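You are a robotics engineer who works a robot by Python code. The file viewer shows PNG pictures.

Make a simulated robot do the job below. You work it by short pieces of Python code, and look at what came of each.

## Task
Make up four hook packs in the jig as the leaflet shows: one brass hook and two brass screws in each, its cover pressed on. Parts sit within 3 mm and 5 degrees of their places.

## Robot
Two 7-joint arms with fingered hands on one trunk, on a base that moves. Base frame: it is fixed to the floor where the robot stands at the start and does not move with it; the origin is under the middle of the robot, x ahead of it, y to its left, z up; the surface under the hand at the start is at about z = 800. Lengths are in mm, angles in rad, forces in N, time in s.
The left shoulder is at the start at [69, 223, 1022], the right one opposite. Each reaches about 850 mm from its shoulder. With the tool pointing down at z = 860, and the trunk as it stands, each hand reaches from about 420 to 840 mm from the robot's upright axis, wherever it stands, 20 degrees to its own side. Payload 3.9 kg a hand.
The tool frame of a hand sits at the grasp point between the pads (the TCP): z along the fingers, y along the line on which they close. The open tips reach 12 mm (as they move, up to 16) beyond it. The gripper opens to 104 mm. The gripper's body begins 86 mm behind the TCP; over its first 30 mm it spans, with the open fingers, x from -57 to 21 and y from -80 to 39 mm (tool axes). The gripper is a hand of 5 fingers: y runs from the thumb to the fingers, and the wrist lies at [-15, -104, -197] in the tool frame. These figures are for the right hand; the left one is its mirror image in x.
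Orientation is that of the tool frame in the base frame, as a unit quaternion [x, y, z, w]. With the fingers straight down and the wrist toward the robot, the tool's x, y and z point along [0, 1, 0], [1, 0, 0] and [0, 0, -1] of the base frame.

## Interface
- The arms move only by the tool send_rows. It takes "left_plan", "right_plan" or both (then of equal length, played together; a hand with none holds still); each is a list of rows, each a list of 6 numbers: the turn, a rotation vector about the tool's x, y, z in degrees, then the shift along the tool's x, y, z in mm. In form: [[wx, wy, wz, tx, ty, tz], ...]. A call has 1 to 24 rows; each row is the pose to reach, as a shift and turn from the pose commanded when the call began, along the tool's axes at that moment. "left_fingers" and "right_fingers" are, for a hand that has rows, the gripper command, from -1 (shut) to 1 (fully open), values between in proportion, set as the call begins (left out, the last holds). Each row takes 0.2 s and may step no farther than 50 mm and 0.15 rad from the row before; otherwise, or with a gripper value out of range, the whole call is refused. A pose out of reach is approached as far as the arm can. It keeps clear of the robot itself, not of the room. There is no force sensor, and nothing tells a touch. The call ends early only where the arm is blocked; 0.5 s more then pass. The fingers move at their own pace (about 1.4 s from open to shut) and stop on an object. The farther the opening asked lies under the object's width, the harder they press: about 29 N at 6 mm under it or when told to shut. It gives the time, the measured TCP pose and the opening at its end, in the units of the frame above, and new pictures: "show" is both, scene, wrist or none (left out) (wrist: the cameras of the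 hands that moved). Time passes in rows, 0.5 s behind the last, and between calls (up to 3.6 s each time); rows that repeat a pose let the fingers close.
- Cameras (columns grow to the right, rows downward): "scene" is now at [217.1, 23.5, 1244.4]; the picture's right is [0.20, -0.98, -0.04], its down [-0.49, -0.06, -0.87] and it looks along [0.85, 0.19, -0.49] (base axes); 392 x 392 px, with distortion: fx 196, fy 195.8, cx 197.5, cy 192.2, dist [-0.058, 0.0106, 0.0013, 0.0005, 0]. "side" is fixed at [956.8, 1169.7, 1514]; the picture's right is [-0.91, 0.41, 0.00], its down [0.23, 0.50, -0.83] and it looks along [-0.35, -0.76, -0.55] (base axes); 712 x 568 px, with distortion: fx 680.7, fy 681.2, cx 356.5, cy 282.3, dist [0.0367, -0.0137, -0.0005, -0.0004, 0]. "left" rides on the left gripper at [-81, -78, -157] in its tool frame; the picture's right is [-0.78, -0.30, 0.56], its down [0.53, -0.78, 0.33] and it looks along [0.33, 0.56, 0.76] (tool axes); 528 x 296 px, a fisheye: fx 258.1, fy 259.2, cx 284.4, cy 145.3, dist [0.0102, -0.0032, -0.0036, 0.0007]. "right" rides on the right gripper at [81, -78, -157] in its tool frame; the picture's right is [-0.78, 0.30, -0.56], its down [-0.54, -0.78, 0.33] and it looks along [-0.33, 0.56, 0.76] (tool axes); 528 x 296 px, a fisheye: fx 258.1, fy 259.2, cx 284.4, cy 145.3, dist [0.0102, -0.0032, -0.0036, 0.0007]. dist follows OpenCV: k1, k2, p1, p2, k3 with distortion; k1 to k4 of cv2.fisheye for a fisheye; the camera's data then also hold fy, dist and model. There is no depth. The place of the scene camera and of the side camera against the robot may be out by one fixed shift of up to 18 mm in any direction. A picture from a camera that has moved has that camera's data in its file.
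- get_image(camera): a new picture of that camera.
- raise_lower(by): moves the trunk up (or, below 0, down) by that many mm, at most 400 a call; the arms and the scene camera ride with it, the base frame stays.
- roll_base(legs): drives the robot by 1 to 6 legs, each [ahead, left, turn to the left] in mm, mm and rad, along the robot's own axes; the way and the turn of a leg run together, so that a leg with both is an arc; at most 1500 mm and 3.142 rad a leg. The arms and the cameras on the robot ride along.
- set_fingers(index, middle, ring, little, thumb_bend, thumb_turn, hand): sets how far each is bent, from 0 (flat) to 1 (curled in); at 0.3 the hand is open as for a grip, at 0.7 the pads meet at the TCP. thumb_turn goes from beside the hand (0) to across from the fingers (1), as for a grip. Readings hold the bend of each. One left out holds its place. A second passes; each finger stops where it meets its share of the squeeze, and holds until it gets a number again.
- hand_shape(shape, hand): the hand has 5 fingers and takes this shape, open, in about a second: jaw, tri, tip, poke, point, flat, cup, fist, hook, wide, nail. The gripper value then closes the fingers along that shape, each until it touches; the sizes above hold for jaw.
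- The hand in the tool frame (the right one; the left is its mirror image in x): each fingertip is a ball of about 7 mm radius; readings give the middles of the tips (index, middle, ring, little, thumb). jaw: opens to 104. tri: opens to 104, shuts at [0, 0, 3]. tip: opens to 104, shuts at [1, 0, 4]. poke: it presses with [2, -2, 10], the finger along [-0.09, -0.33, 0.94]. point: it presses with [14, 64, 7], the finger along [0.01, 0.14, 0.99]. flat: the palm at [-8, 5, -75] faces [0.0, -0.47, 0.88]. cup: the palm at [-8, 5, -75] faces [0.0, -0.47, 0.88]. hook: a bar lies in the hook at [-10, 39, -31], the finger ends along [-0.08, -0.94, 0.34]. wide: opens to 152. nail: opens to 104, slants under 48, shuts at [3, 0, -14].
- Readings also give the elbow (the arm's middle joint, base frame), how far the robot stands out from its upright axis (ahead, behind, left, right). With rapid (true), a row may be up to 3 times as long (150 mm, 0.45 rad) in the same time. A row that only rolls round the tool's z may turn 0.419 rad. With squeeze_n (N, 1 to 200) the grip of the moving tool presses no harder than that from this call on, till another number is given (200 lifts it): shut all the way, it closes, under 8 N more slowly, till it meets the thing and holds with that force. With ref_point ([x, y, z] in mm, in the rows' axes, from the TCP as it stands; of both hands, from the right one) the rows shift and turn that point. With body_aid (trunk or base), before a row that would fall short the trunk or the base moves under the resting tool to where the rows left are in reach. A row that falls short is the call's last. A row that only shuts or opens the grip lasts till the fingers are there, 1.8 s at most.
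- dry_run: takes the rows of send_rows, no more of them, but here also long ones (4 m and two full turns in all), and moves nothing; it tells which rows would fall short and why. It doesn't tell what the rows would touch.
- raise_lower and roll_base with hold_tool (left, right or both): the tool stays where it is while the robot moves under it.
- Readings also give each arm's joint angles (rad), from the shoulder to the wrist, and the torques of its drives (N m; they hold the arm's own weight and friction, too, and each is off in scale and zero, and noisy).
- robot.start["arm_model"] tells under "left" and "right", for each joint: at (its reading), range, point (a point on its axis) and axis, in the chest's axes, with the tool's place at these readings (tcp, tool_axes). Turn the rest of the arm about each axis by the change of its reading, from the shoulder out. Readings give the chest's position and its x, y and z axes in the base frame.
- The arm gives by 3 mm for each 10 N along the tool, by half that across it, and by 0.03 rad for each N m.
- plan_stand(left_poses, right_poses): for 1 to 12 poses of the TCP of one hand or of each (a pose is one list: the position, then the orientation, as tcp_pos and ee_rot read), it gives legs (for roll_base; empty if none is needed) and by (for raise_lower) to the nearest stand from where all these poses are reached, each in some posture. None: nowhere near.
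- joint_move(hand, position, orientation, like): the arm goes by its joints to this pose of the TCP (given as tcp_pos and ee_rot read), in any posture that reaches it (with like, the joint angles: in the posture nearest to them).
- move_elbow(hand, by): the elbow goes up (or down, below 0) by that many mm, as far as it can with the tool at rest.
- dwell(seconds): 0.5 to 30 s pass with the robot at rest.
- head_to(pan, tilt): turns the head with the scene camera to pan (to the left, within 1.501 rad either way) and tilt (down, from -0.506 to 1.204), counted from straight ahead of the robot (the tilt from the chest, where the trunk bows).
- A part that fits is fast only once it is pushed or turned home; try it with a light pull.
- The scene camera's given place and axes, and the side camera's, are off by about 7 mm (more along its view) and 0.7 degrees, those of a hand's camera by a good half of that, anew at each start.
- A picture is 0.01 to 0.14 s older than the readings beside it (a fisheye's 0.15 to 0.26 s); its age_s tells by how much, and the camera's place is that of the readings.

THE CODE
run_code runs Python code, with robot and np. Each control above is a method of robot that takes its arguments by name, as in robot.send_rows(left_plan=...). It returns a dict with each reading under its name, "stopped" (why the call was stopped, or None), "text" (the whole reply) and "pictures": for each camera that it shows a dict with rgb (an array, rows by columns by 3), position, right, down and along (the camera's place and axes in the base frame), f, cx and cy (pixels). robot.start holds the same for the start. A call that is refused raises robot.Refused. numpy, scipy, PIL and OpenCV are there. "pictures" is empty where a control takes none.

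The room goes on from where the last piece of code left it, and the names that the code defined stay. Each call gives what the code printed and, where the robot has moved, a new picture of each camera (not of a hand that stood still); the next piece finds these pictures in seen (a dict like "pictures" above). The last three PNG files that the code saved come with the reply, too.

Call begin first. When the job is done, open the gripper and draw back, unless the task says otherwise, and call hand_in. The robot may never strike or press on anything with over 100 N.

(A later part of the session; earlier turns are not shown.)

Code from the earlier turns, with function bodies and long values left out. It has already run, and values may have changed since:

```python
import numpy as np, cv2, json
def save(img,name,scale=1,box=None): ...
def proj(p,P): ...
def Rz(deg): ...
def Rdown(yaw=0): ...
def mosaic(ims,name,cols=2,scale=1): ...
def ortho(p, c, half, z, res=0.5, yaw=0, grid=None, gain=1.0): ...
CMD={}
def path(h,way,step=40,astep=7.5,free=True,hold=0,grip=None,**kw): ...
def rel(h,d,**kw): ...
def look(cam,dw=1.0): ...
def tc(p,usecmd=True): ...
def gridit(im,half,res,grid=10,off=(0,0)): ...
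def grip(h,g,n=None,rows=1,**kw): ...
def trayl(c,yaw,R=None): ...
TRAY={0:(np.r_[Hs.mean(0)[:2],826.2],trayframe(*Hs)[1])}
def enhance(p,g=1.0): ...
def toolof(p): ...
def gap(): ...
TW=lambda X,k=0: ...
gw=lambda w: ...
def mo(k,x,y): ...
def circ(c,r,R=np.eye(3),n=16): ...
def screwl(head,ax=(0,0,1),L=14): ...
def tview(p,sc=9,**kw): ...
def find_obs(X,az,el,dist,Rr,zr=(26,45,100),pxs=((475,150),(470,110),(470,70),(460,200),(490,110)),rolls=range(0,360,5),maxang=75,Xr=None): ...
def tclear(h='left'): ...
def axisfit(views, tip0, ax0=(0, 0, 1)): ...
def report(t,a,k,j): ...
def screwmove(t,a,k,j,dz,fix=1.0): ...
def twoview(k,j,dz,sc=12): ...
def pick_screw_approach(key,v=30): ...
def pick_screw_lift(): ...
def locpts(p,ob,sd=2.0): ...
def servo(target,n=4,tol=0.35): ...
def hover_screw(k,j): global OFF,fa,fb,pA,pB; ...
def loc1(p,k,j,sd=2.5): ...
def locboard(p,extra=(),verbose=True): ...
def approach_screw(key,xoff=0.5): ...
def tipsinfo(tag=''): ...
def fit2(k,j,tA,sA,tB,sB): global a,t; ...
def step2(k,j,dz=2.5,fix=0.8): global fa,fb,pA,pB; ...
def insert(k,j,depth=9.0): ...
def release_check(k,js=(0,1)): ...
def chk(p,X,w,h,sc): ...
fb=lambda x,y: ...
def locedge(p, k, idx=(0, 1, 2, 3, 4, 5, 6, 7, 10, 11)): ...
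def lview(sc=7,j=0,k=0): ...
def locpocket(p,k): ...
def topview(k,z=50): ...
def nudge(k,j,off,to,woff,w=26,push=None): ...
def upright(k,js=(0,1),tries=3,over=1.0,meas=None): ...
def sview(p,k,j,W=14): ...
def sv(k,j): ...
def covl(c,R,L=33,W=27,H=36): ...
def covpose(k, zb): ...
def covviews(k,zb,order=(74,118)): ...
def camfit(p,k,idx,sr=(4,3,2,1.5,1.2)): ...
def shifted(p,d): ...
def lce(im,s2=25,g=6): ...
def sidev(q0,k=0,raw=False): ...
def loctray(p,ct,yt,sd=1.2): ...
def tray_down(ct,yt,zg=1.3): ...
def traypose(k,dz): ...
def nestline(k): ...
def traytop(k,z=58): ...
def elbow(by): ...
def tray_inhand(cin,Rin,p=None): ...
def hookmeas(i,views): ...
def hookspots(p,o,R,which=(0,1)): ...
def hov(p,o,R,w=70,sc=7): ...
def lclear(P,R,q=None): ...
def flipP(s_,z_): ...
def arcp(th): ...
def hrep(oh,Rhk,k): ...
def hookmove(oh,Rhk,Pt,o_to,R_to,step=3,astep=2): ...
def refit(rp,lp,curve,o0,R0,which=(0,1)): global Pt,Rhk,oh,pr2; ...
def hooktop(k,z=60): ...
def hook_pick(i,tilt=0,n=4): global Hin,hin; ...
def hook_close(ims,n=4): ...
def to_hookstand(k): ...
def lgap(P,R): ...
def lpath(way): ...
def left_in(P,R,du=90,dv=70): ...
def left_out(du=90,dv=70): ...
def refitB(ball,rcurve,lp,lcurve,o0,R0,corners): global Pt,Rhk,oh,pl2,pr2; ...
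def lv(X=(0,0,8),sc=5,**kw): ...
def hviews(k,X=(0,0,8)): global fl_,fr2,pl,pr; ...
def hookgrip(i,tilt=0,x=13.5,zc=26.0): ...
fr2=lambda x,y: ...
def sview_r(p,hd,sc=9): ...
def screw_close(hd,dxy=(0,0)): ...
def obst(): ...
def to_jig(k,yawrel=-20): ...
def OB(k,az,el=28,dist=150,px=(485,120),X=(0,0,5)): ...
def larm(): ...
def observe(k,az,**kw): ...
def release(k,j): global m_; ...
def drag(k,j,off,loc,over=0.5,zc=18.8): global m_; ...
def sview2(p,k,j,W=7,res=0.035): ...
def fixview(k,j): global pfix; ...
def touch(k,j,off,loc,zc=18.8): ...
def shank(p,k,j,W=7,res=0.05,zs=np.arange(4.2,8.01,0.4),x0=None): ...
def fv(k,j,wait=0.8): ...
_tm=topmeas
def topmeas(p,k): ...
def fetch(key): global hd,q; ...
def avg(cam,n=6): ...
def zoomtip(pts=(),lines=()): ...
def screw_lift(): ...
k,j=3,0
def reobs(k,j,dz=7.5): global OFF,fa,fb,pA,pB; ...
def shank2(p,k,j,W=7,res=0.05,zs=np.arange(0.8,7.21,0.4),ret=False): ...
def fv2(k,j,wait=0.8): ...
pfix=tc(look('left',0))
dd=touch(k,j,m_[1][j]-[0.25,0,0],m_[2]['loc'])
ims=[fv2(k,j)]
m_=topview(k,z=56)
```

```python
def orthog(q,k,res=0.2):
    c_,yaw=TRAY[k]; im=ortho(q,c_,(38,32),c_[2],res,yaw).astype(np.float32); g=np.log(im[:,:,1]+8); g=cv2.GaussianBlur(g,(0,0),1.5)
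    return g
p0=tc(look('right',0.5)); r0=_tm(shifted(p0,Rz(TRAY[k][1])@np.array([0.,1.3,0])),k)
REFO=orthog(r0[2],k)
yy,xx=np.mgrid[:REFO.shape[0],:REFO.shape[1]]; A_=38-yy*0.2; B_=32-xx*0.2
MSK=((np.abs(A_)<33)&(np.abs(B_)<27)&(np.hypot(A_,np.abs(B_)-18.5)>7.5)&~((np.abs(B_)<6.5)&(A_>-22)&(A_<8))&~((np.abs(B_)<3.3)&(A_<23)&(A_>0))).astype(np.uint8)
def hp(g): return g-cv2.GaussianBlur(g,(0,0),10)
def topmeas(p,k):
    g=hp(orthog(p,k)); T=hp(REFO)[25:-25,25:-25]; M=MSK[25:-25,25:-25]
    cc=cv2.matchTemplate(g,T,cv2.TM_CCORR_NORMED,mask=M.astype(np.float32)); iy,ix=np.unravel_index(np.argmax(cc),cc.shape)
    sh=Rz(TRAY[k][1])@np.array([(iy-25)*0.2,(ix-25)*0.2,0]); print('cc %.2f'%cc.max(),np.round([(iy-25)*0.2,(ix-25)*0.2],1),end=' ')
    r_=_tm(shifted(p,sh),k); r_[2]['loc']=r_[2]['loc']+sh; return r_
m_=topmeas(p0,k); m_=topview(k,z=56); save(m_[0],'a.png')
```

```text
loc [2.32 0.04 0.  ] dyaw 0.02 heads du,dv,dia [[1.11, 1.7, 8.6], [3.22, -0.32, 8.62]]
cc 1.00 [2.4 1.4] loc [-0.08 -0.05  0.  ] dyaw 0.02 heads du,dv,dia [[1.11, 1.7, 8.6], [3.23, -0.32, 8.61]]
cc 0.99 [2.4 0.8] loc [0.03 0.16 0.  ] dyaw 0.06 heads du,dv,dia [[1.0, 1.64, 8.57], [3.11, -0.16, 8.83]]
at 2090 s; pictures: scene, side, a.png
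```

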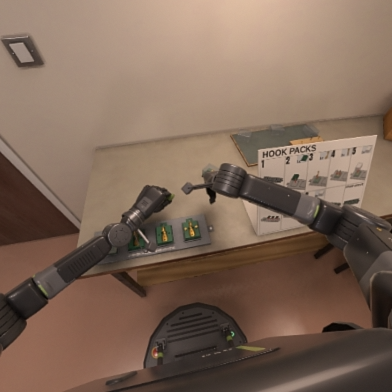

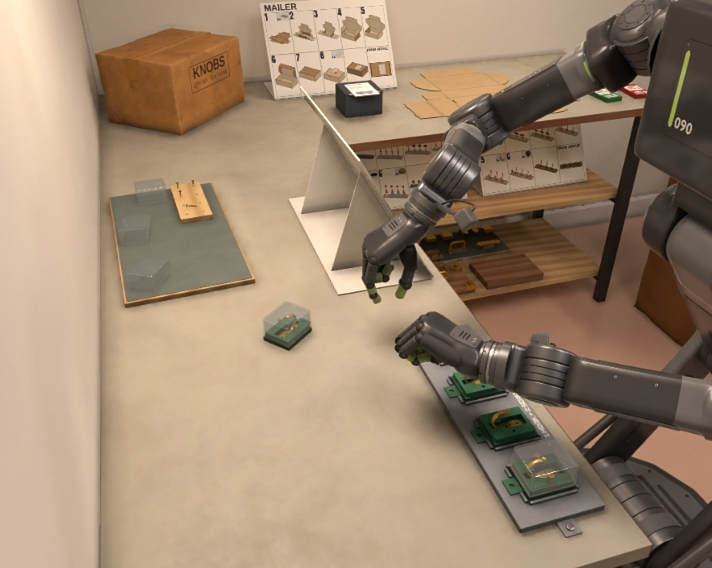

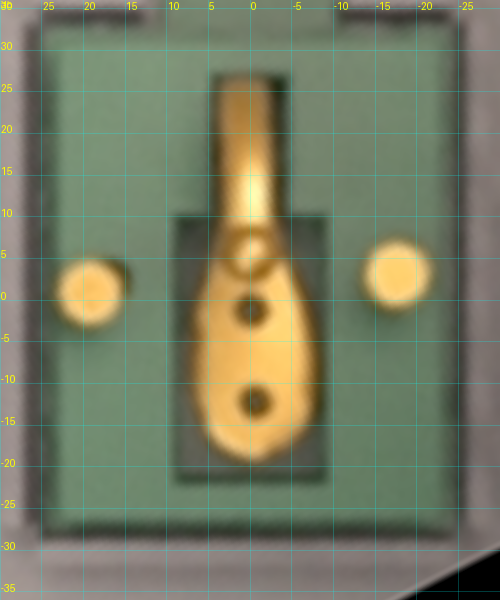

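```python
qref=shifted(r0[2],Rz(TRAY[k][1])@np.array([-2.28,0,0])); REFO=orthog(qref,k)
def heads(q,k):
    c_,yaw=TRAY[k]; out=[]; res=0.1
    im=ortho(q,c_,(8,26),c_[2]+11.5,res,yaw).astype(float); br=(im[:,:,0]-im[:,:,1])/(im[:,:,0]+im[:,:,1]+20)
    yy,xx=np.mgrid[:im.shape[0],:im.shape[1]]; A=8-yy*res; B=26-xx*res
    for s_ in (17.5,-17.5):
        cu,cv=0,s_; w=0*A
        for it in range(5):
            r2=(A-cu)**2+(B-cv)**2; hi=np.percentile(br[r2<2.5**2],70); lo=np.median(br[(r2>5.2**2)&(r2<6.2**2)])
            if hi<0.03: break
            w=np.clip(((br-lo)/(hi-lo)-0.3)/0.4,0,1)*(r2<5.4**2); cu,cv=(w*A).sum()/w.sum(),(w*B).sum()/w.sum()
        out.append((cu,cv-s_,2*np.sqrt(w.sum()/np.pi)*res,im[:,:,0][(A-cu)**2+(B-cv)**2<4].mean()))
    return np.array(out)
def topmeas(p,k):
    c_,yaw=TRAY[k]; g=hp(orthog(p,k)); T=hp(REFO)[25:-25,25:-25]; M=MSK[25:-25,25:-25]
    cc=cv2.matchTemplate(g,T,cv2.TM_CCORR_NORMED,mask=M.astype(np.float32)); iy,ix=np.unravel_index(np.argmax(cc),cc.shape)
    sh=Rz(yaw)@np.array([(iy-25)*0.2,(ix-25)*0.2,0]); q=shifted(p,sh); q['loc']=sh; out=heads(q,k)
    print('cc %.2f'%cc.max(),np.round([(iy-25)*0.2,(ix-25)*0.2],1),'heads du,dv,dia,bright',np.round(out,2).tolist())
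    return gridit(ortho(enhance(q),c_,(36,30),c_[2]+11.5,0.12,yaw),(36,30),0.12,5),out,q
m_=topmeas(tc(look('right',0.5)),k); save(m_[0],'a.png')
```

```text
cc 0.99 [0.2 0.8] heads du,dv,dia,bright [[-1.27, 1.49, 8.71, 254.12], [0.89, -0.35, 8.94, 254.82]]
at 2090 s; pictures: scene, side, a.png
```

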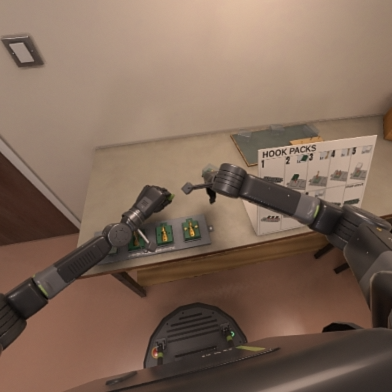

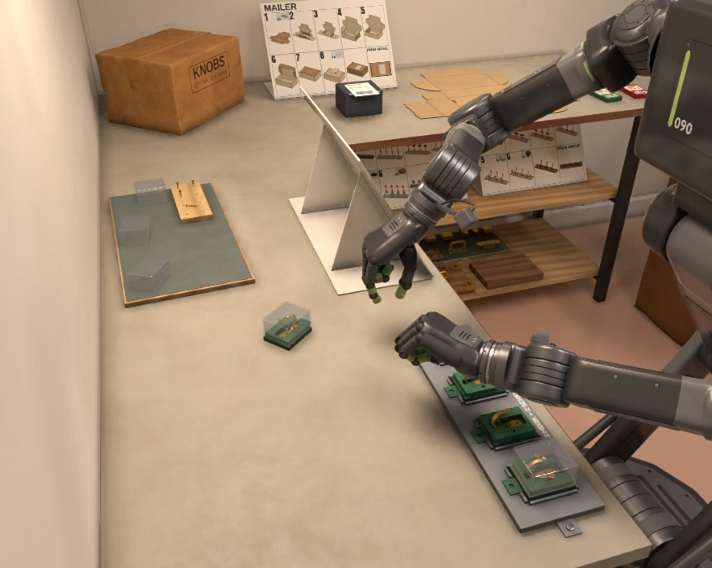

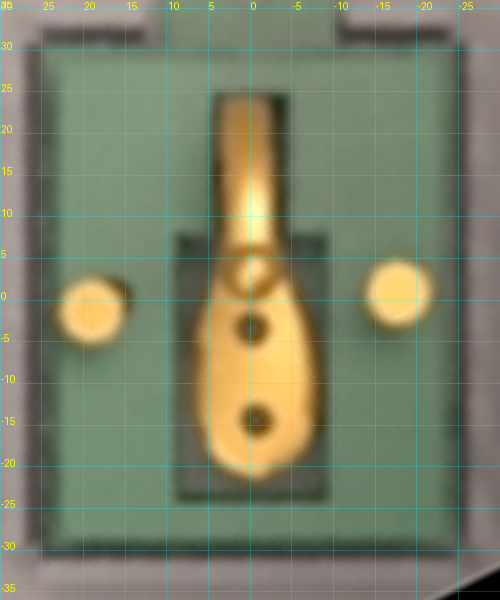

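```python
def vimg(k,j,n=3,res=0.05,W=9):
    p=dict(pfix); rgb=avg('left',n)['rgb'].astype(np.float32)
    Hk=trayl(*TRAY[k])[1][j]; d=Hk-p['position']; d[2]=0; d/=np.linalg.norm(d); nn=np.array([d[1],-d[0],0])
    a_=np.arange(-W,W,res); z=np.arange(17,-4,-res); A,Z=np.meshgrid(a_,z)
    P=Hk+A.reshape(-1,1)*nn+Z.reshape(-1,1)*np.array([0,0,1.]); q=proj(p,P).astype(np.float32).reshape(A.shape+(2,))
    return cv2.remap(rgb,q[...,0],q[...,1],cv2.INTER_CUBIC),d,nn
def feat(im): return np.clip((im[:,:,0]-im[:,:,1])/(im[:,:,0]+im[:,:,1]+12),0,0.22)
DR={}
def dr_start(k,j,zc=18.8):
    global pfix
    off=m_[1][j][:2]-[0.25,0]; loc=m_[2]['loc']
    c_,yaw=TRAY[k]; Rt=Rz(yaw); R=Rdown(yaw); Hk=trayl(c_,yaw)[1][j]; off=np.array([off[0],off[1],0.])
    ball=np.array([0.4,-22.0,3.2]); st=Hk+Rt@off+[0,0,zc]-R@ball-loc*[1,1,0]
    grip('right',gw(26)); path('right',[(st+[0,0,34],R),(st+[0,0,9],None)],step=20); assert gap()>15
    e=toolof(tc(look('right',0.7)))[0]-(st+[0,0,9])
    rel('right',-e*0.6+[0,0,-5.5],step=3); pfix=tc(look('left',0.8))
    im,d,nn=vimg(k,j); f=feat(im); row=f[int((17-6.5)/0.05):int((17-2)/0.05)].mean(0); xs=np.arange(-9,9,0.05)
    sm=np.convolve(row,np.ones(60)/60,'same'); x0=xs[np.argmax(sm*(np.abs(xs)<5))]
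    ix=int((x0+9)/0.05); box=(int((17-11)/0.05),int((17-4)/0.05),ix-90,ix+90)
    DR.update(k=k,j=j,off=off,im=im,box=box,d=d,nn=nn,Rt=Rt,tgt=np.r_[-np.clip(off[:2]*0.45,-0.55,0.55),0])
    rel('right',[0,0,-3.5],step=0.5); print('off',off,'target',DR['tgt']); DR['ims']=[show_(im,0,0)]
def show_(im,dx,dy):
    o=np.clip(im*1.8,0,255).astype(np.uint8).copy(); y0,y1,x0,x1=DR['box']
    f=feat(DR['im']); m=np.zeros(f.shape,np.uint8); m[y0:y1,x0:x1]=f[y0:y1,x0:x1]>0.12
    cs,_=cv2.findContours(m,cv2.RETR_LIST,cv2.CHAIN_APPROX_NONE); cv2.drawContours(o,cs,-1,(0,255,255),1,offset=(int(dx),int(dy))); return o
def dr_meas():
    look('left',0.8); im,_,_=vimg(DR['k'],DR['j']); y0,y1,x0,x1=DR['box']; T=feat(DR['im'])[y0:y1,x0:x1]; F=feat(im)
    Fp=cv2.copyMakeBorder(F,100,100,100,100,cv2.BORDER_REPLICATE)[y0+100-60:y1+100+60,x0:x1+200]
    cc=cv2.matchTemplate(Fp,T,cv2.TM_CCOEFF_NORMED); iy,ix=np.unravel_index(np.argmax(cc),cc.shape); dx,dy=ix-100,iy-60
    mv=DR['nn']*dx*0.05*1.14+DR['d']*(-dy*0.05)/0.62; h=DR['off']+DR['Rt'].T@mv
    print('cc %.2f'%cc.max(),'head',np.round(h[:2],2),'err',np.round((DR['tgt']-h)[:2],2)); DR['h']=h; DR['ims'].append(show_(im,dx,dy)); return DR['tgt']-h
dr_start(k,j); e=dr_meas(); mosaic(DR['ims'],'a.png',4)
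```

```text
off [-1.52  1.49  0.  ] target [ 0.55 -0.55  0.  ]
cc 0.78 head [-2.2   1.83] err [ 2.75 -2.38]
at 2097 s; pictures: scene, right, side, a.png
```

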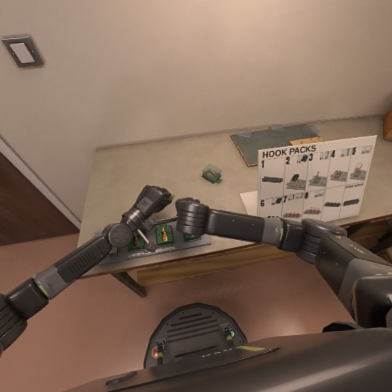

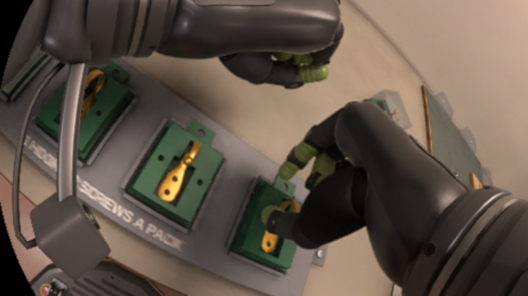

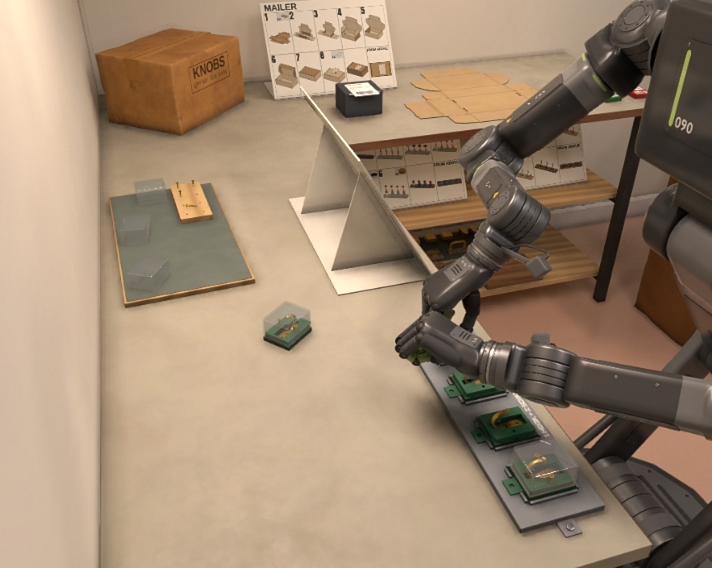

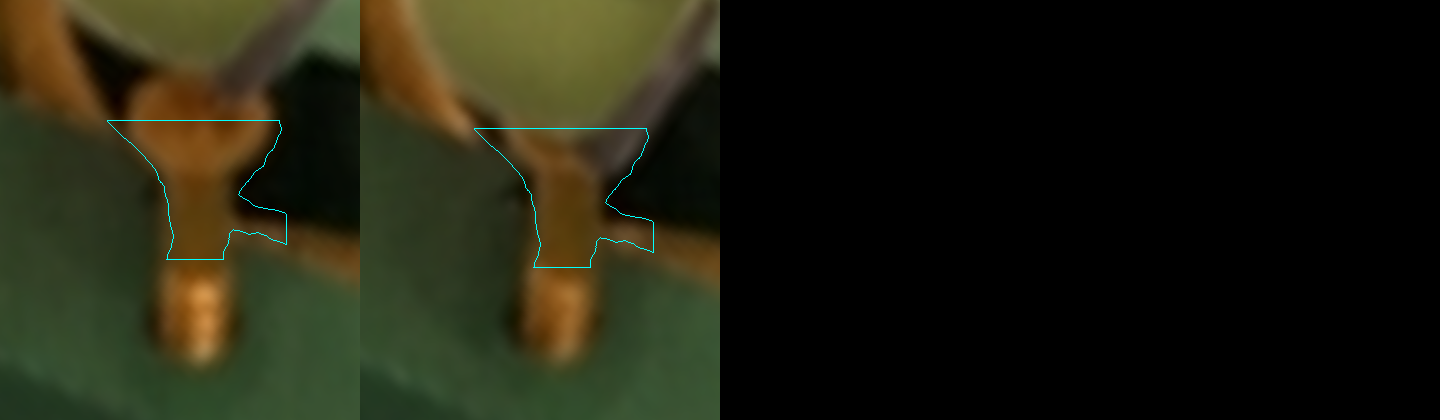

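```python
rel('right',DR['Rt']@np.array([1.9,-1.9,0]),step=0.3); look('left',0.8)
pfix=tc(avg('left',4)); ims=[sview2(pfix,k,j)]
observe(k,74); pfix=tc(avg('left',4)); ims.append(sview2(pfix,k,j)); mosaic([np.clip(np.asarray(i_)*1.5,0,255).astype(np.uint8) for i_ in ims],'a.png',2)
```

```text
Traceback (most recent call last):
  File "code254", line 3, in <module>
    observe(k,74); pfix=tc(avg('left',4)); ims.append(sview2(pfix,k,j)); mosaic([np.clip(np.asarray(i_)*1.5,0,255).astype(np.uint8) for i_ in ims],'a.png',2)
    ~~~~~~~^^^^^^
  File "code212", line 14, in observe
    ps=rowsfor('left',way,15,4); g_=min(lgap(*q) for q in ps); l_=min(lclear(*q) for q in ps); assert g_>12 and l_>12,(g_,l_)
                                                                                                      ^^^^^^^^^^^^^^^
AssertionError: (np.float64(10.71934328334953), np.float64(25.173268086409564))
at 2100 s; pictures: scene, side
```

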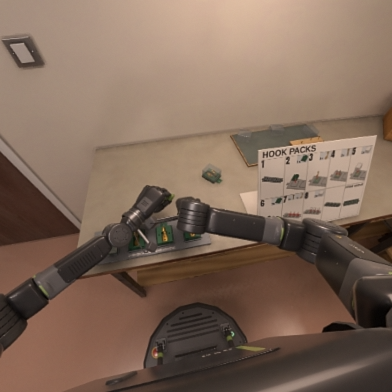

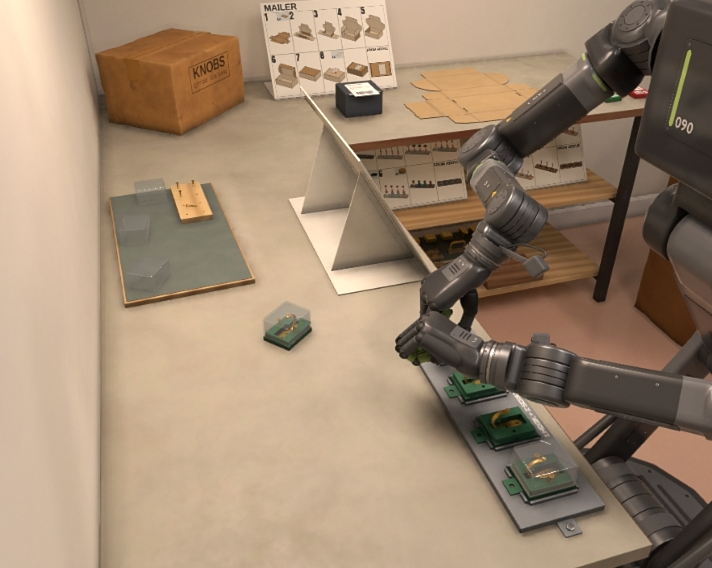

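```python
rel('right',[0,0,4],step=0.5); ims.append(fixview(k,j))
m_=topview(k,z=56); ims.append(fixview(k,j)); mosaic(ims+[m_[0]],'a.png',4)
```

```text
cc 0.98 [1.2 1.2] heads du,dv,dia,bright [[0.64, 1.6, 8.39, 222.12], [1.12, -0.18, 8.54, 248.21]]
at 2107 s; pictures: scene, right, side, a.png
```

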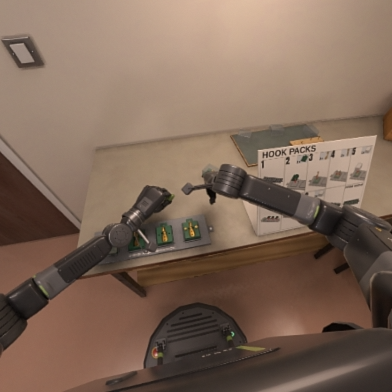

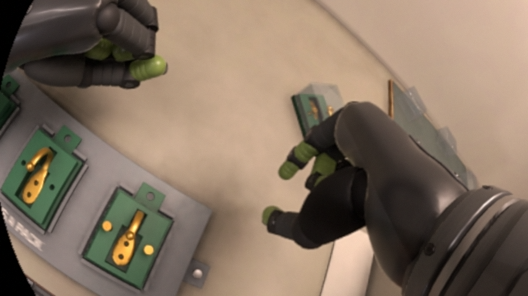

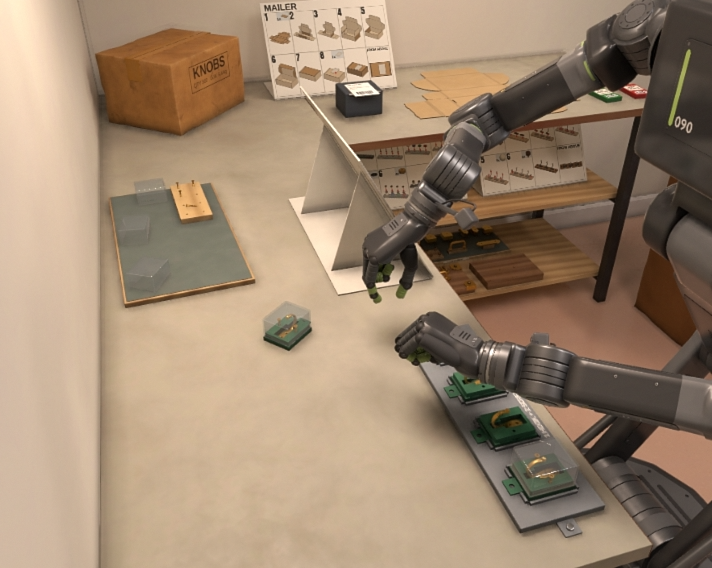

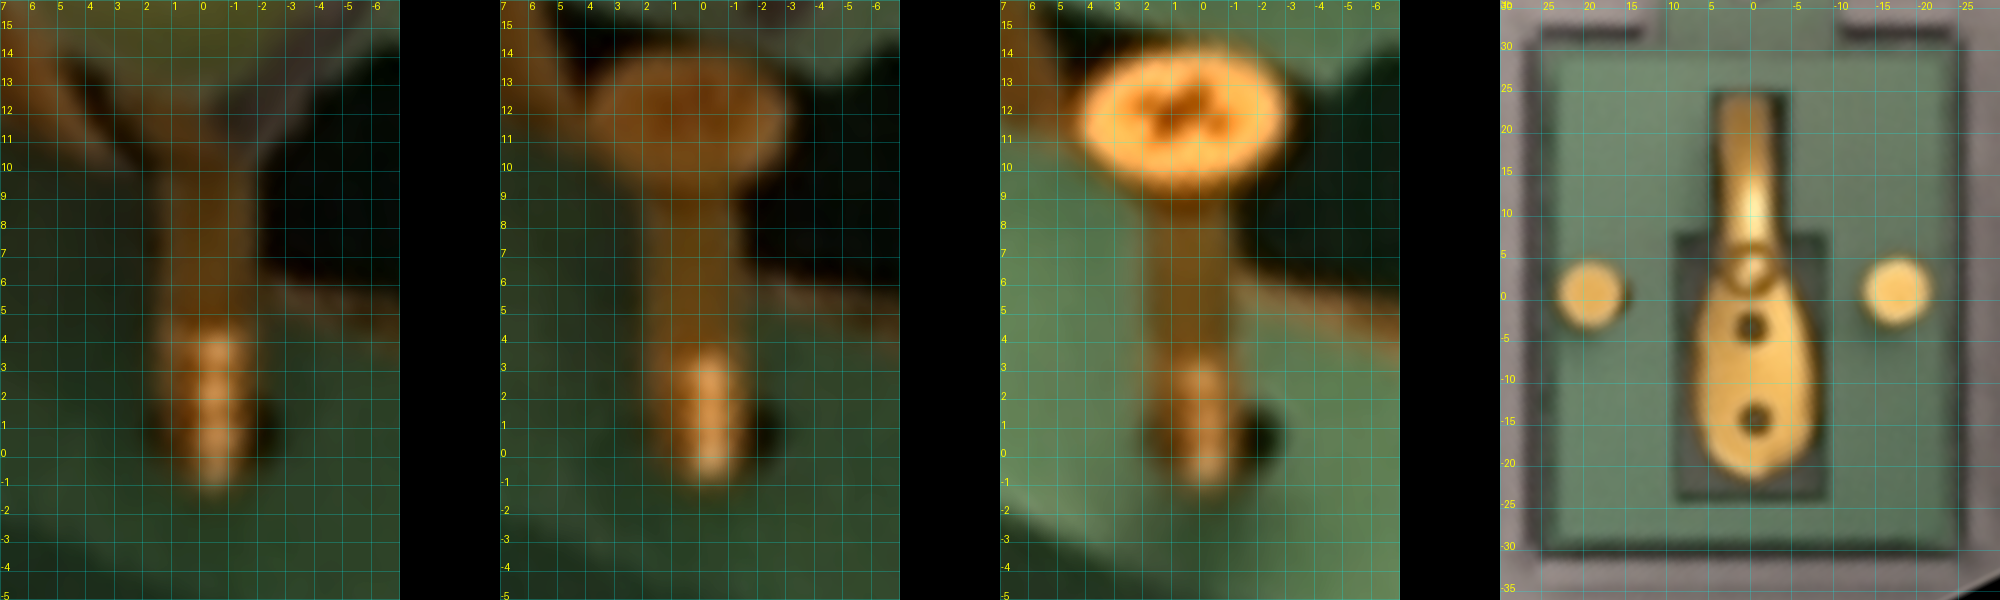

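```python
def drag2(k,j,dvec,zc=18.8):
    global m_,pfix
    off=m_[1][j][:2]-[0.25,0]; touch(k,j,off,m_[2]['loc'],zc); pfix=tc(look('left',0.8)); ims=[fixview(k,j)]
    rel('right',Rz(TRAY[k][1])@np.array([dvec[0],dvec[1],0.]),step=0.3); ims.append(fixview(k,j))
    rel('right',[0,0,4],step=0.5); m_=topview(k,z=56); ims.append(fixview(k,j)); mosaic(ims+[m_[0]],'a.png',4)
drag2(k,j,(-0.1,-2.9))
```

```text
e [-0.05 -0.32 -0.42]
cc 0.98 [0.2 1.2] heads du,dv,dia,bright [[-1.48, -0.6, 8.38, 242.11], [0.87, -0.12, 8.69, 253.58]]
at 2125 s; pictures: scene, side, a.png
```

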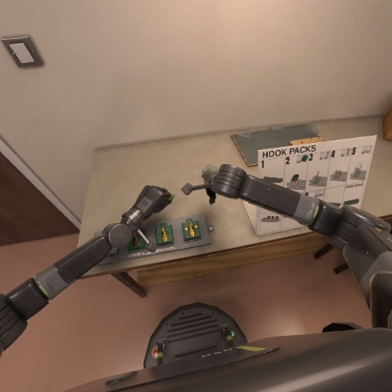

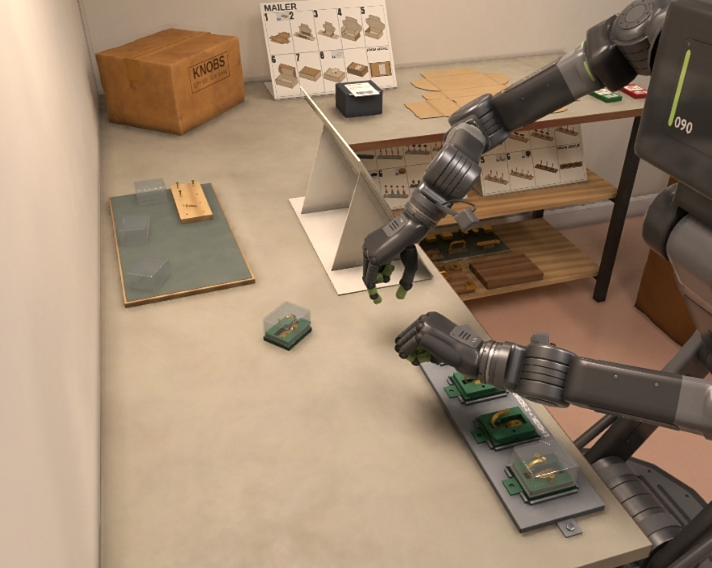

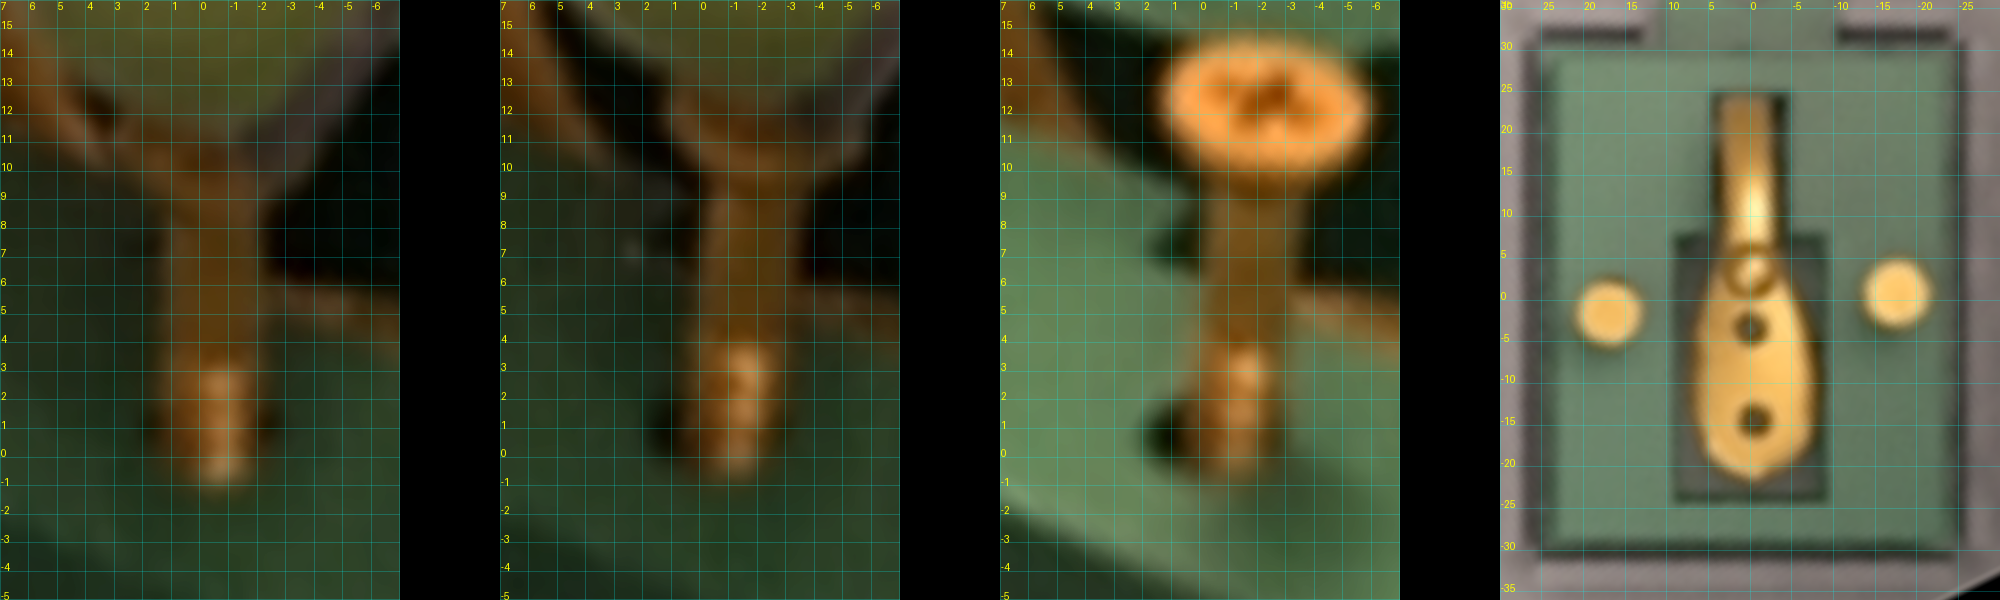

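```python
def shx(k,j,z0=6.8,z1=8.6,wait=0.8):
    if wait: look('left',wait)
    im,d,nn=vimg(k,j); xs=np.arange(-9,9,0.05); f=np.clip((im[:,:,0]-im[:,:,1])/(im[:,:,0]+im[:,:,1]+12),0,0.16)
    o=[]
    for za,zb in ((z0,z1),(0.5,3.0)):
        row=f[int((17-zb)/0.05):int((17-za)/0.05)].mean(0); ker=np.r_[-np.ones(20)*1.5,np.ones(60),-np.ones(20)*1.5]; sm=np.convolve(row,ker,'same'); o.append(xs[np.argmax(sm*(np.abs(xs)<5))])
    return o[0],o[1],nn,show2(im,o[0],o[1])
def show2(im,xa,xb):
    o=np.clip(im*2.0,0,255).astype(np.uint8).copy(); cv2.line(o,(int((xa+9)/0.05),int((17-7.7)/0.05)),(int((xb+9)/0.05),int((17-1.75)/0.05)),(0,255,255),1); return o
pfix=tc(look('left',0.5)); x0,xb,nn,im=shx(k,j,wait=0); ims=[im]; print(x0,xb,np.degrees((x0-xb)/6))
off=m_[1][j][:2]-[0.25,0]; tg=np.array([0.65,-0.6]); Rt=Rz(TRAY[k][1]); mv=Rt@np.r_[tg-off,0]; xt=x0+(mv@nn)*21.2/25; print('target',xt)
touch(k,j,off,m_[2]['loc']); ud=Rt@np.array([1.,0,0])
for it in range(4):
    x,xb,nn,im=shx(k,j); ims.append(im); print(x,xb,np.degrees((x-xb)/6))
    if abs(x-xt)<0.3: break
    rel('right',ud*(xt-x)*25/21.2/(ud@nn)*0.9,step=0.3)
mosaic(ims,'a.png',5)
```

```text
1.700000000000152 1.1000000000001435 5.729577951308314
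target -0.007101153117735848
e [-0.3  -0.53  0.07]
2.750000000000167 1.1000000000001435 15.756339366097862
-0.7499999999998828 1.2789769243681803e-13 -7.1619724391353925
-0.4999999999998792 0.20000000000013074 -6.684507609859699
1.700000000000152 0.500000000000135 11.459155902616628
at 2141 s; pictures: scene, right, side, a.png
```

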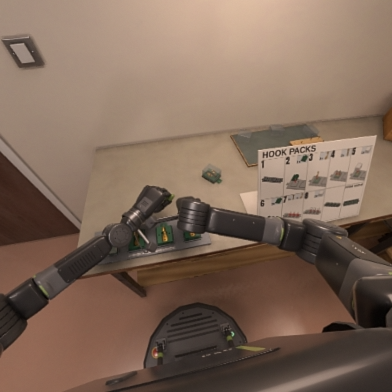

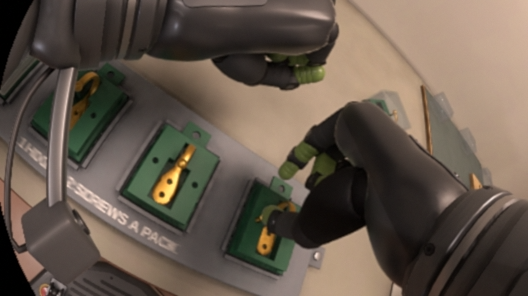

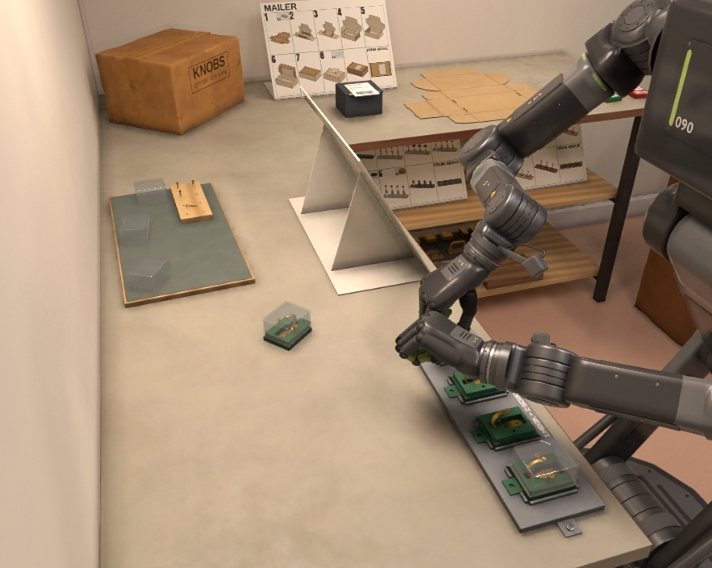

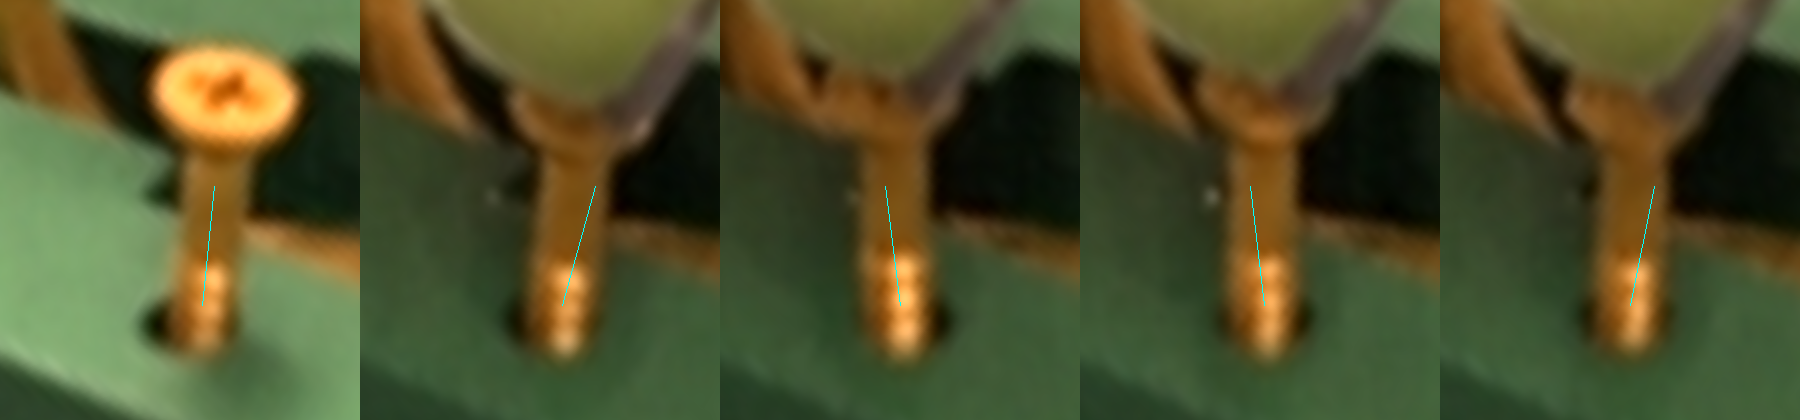

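```python
def shx(k,j,z0=7.0,z1=8.4,wait=0.8):
    if wait: look('left',wait)
    im,d,nn=vimg(k,j); xs=np.arange(-9,9,0.05); f=im[:,:,0]-im[:,:,1]*0.9
    o=[]
    for za,zb in ((z0,z1),(0.5,3.0)):
        row=f[int((17-zb)/0.05):int((17-za)/0.05)].mean(0); row=np.clip(row,None,np.percentile(row[np.abs(xs)<4],75)); ker=np.r_[-np.ones(20)*1.5,np.ones(62),-np.ones(20)*1.5]; sm=np.convolve(row,ker,'same'); o.append(xs[np.argmax(sm*(np.abs(xs)<5))])
    return o[0],o[1],nn,show2(im,o[0],o[1])
ims=[]
for it in range(4):
    x,xb,nn,im=shx(k,j); ims.append(im); print(x,xb,np.degrees((x-xb)/6))
    break
mosaic(ims,'a.png',5)
```

```text
-0.19999999999987494 0.05000000000012861 -2.387324146378464
at 2142 s; pictures: scene, side, a.png
```

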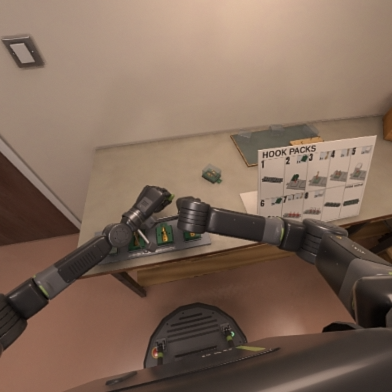

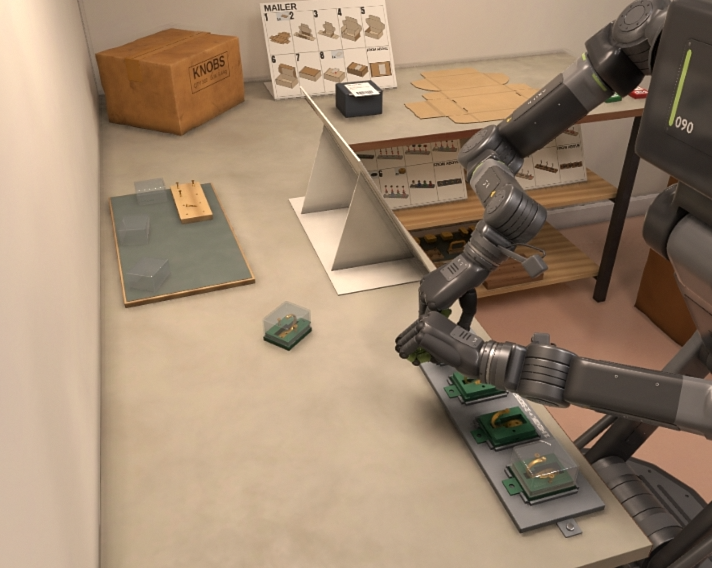

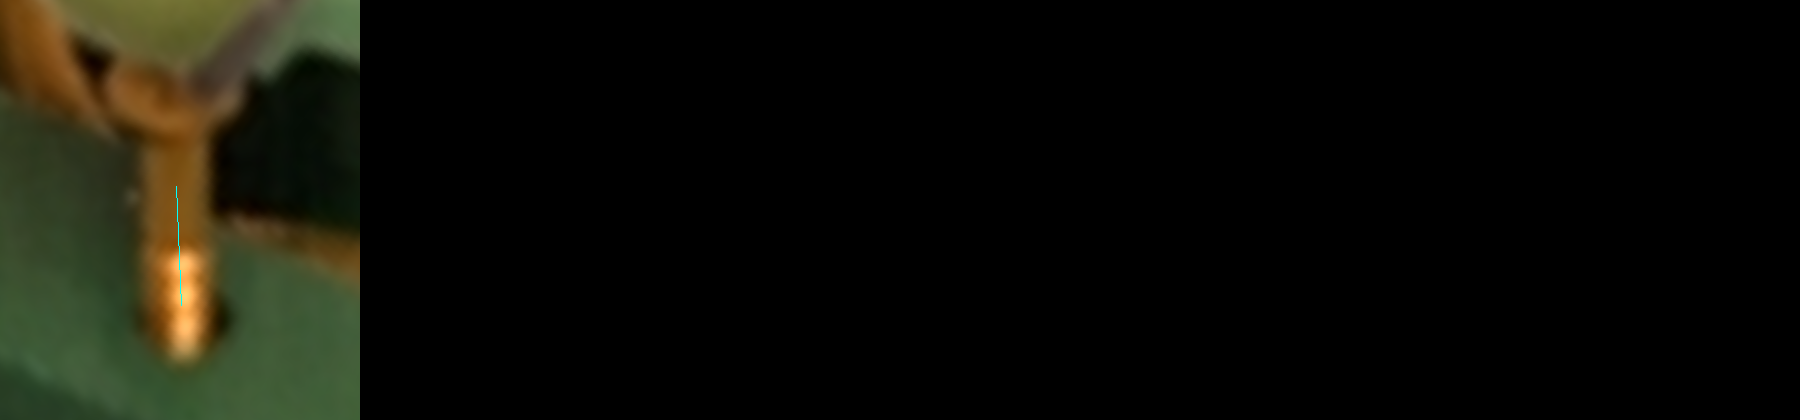

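```python
rel('right',[0,0,4],step=0.5); m_=topview(k,z=56); x,xb,nn,im=shx(k,j); print(x,xb); mosaic([im,m_[0]],'a.png',2)
```

```text
cc 0.98 [0.2 0.8] heads du,dv,dia,bright [[0.93, 1.71, 8.4, 217.33], [1.09, -0.56, 8.64, 245.05]]
-0.8499999999998842 -0.3499999999998771
at 2148 s; pictures: scene, right, side, a.png
```

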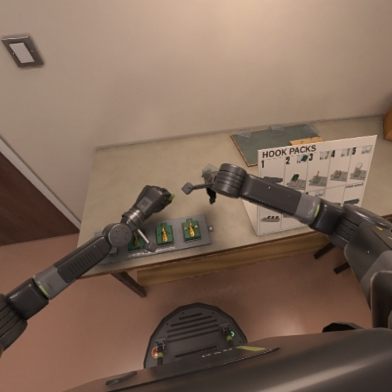

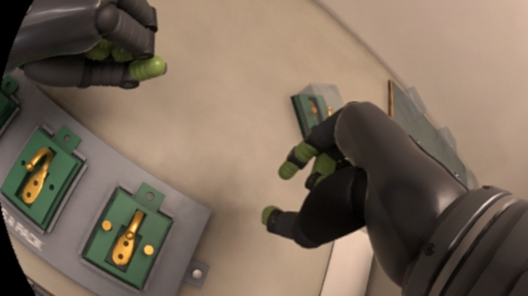

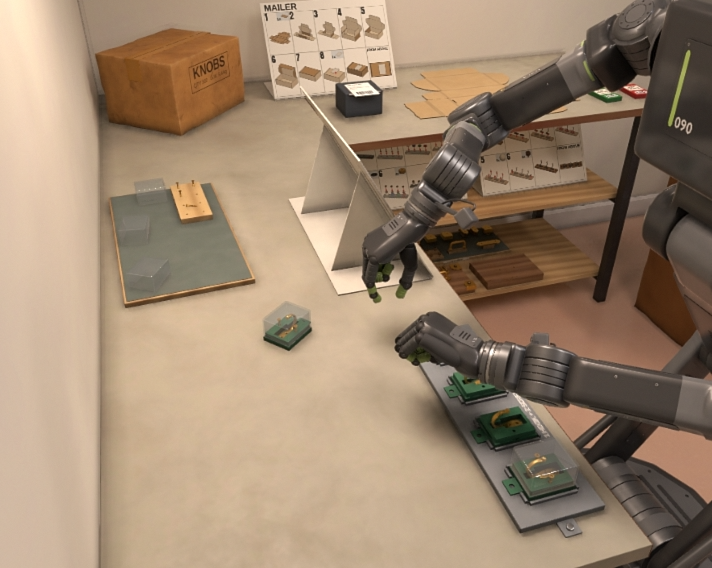

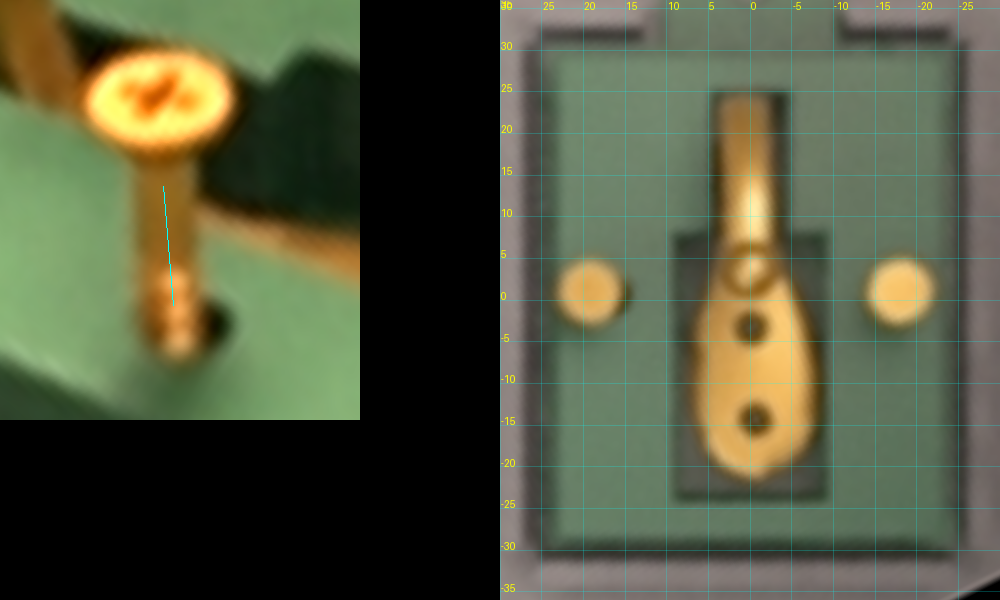

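```python
BIAS=np.array([0.3,0.0]); LOG=[]
def leanof(off): return np.degrees(np.hypot(*np.clip(np.abs(off)-0.55,0,None))/11.5)
def trial(k,j,zc=19.1,gain=0.8,corr=(0,0)):
    global m_
    off=m_[1][j][:2]-BIAS; tg=np.where(np.abs(off)>1.0,-np.sign(off)*gain,off); dv=tg-off+np.array(corr)
    c_,yaw=TRAY[k]; Rt=Rz(yaw); R=Rdown(yaw); Hk=trayl(c_,yaw)[1][j]
    ball=np.array([0.4,-22.0,3.2]); st=Hk+Rt@np.r_[off,0]+[0,0,zc]-R@ball-m_[2]['loc']*[1,1,0]
    path('right',[(st+[0,0,34],R),(st+[0,0,7],None)],step=20); assert gap()>15
    e=toolof(tc(look('right',0.7)))[0]-(st+[0,0,7]); P=CMD['right'][0]-e*0.6+[0,0,-7]; D=Rt@np.r_[dv,0]
    path('right',[(P+[0,0,2.5],None)],step=3,free=False)
    path('right',[(P,None)],step=0.6,hold=2,free=False)
    path('right',[(P+D,None)],step=0.35,hold=3,free=False)
    path('right',[(P+D+[0,0,12],None)],step=12,free=False)
    m_=topview(k,z=56); new=m_[1][j][:2]-BIAS; LOG.append((k,j,off,dv,new,zc)); print('   off',off,'drag',dv,'->',new,'lean %.1f'%leanof(new)); return leanof(new)
def autoright(k,j,n=6,**kw):
    global m_
    grip('right',gw(26))
    for it in range(n):
        if leanof(m_[1][j][:2]-BIAS)<2.6:
            m_=topview(k,z=56)
            if leanof(m_[1][j][:2]-BIAS)<3.0: print('upright'); break
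        trial(k,j,**kw)
    save(m_[0],'a.png')
autoright(k,j)
```

```text
cc 0.98 [0.8 1.6] heads du,dv,dia,bright [[-1.38, -0.49, 8.43, 248.22], [1.1, -0.43, 8.76, 254.32]]
   off [0.63 1.71] drag [ 0.   -2.51] -> [-1.68 -0.49] lean 5.6
cc 0.97 [0.2 1.6] heads du,dv,dia,bright [[-1.04, 0.12, 8.43, 252.04], [1.3, -0.38, 8.82, 254.54]]
   off [-1.68 -0.49] drag [2.48 0.  ] -> [-1.34  0.12] lean 3.9
cc 0.98 [0.2 1.6] heads du,dv,dia,bright [[-0.87, 1.67, 8.8, 253.81], [1.25, -0.29, 9.26, 254.84]]
   off [-1.34  0.12] drag [2.14 0.  ] -> [-1.17  1.67] lean 6.4
cc 0.98 [0.6 1. ] heads du,dv,dia,bright [[0.93, 1.49, 8.43, 234.91], [1.24, -0.44, 8.74, 254.76]]
   off [-1.17  1.67] drag [ 1.97 -2.47] -> [0.63 1.49] lean 4.7
cc 0.97 [0.6 1.6] heads du,dv,dia,bright [[-1.18, -0.04, 8.42, 232.54], [1.19, -0.62, 8.71, 247.9]]
   off [0.63 1.49] drag [ 0.   -2.29] -> [-1.48 -0.04] lean 4.6
cc 0.98 [0.4 0.4] heads du,dv,dia,bright [[0.61, 1.63, 8.41, 230.73], [1.09, -0.61, 8.66, 253.44]]
   off [-1.48 -0.04] drag [2.28 0.  ] -> [0.31 1.63] lean 5.4
at 2221 s; pictures: scene, side, a.png
```

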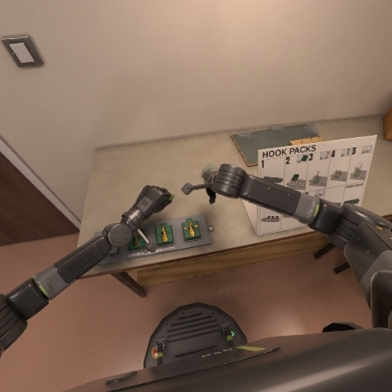

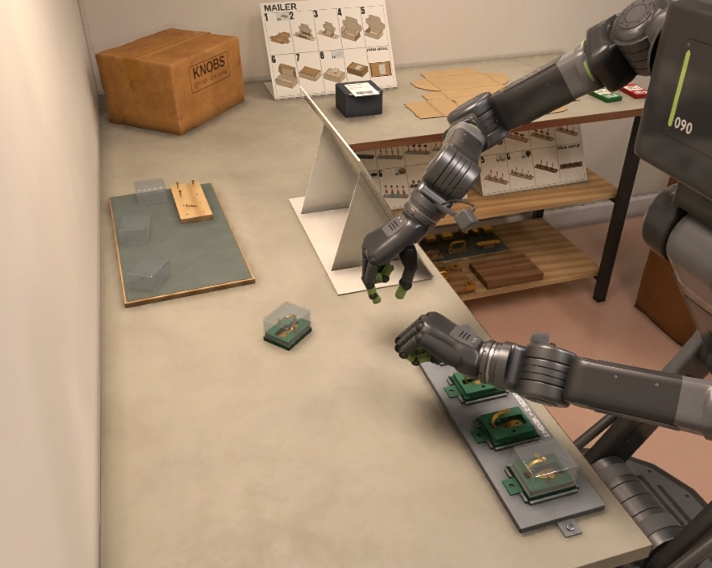

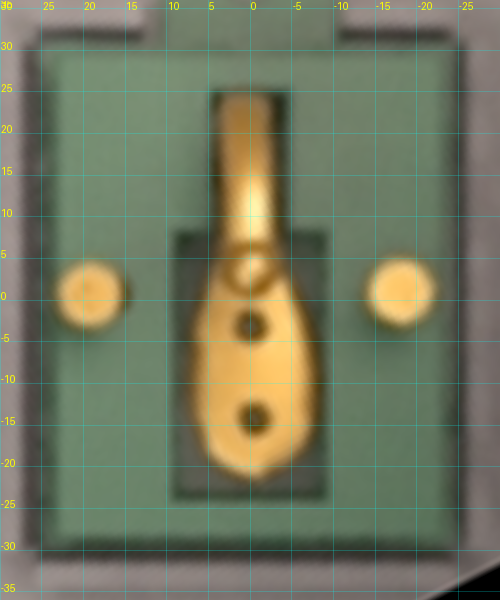

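```python
autoright(k,j,corr=(0.8,-0.9))
```

```text
cc 0.98 [0.6 1.6] heads du,dv,dia,bright [[-1.1, -0.17, 8.52, 254.19], [1.35, -0.32, 8.95, 254.2]]
   off [0.31 1.63] drag [ 0.8  -3.33] -> [-1.4  -0.17] lean 4.2
cc 0.97 [0. 2.] heads du,dv,dia,bright [[-1.04, -0.25, 8.42, 253.9], [1.27, -0.27, 8.86, 254.62]]
   off [-1.4  -0.17] drag [ 3.  -0.9] -> [-1.34 -0.25] lean 3.9
cc 0.96 [0.  1.2] heads du,dv,dia,bright [[1.28, 2.01, 8.45, 221.06], [1.23, -0.2, 8.72, 254.1]]
   off [-1.34 -0.25] drag [ 2.94 -0.9 ] -> [0.98 2.01] lean 7.6
cc 0.96 [-0.6  1.4] heads du,dv,dia,bright [[1.22, -0.07, 8.66, 254.51], [1.12, -0.11, 8.71, 254.01]]
   off [0.98 2.01] drag [ 0.8  -3.71] -> [ 0.92 -0.07] lean 1.9
cc 0.96 [-0.4  1.4] heads du,dv,dia,bright [[1.41, -0.12, 8.71, 254.52], [1.3, -0.12, 8.86, 254.66]]
upright
at 2274 s; pictures: scene, side, a.png
```

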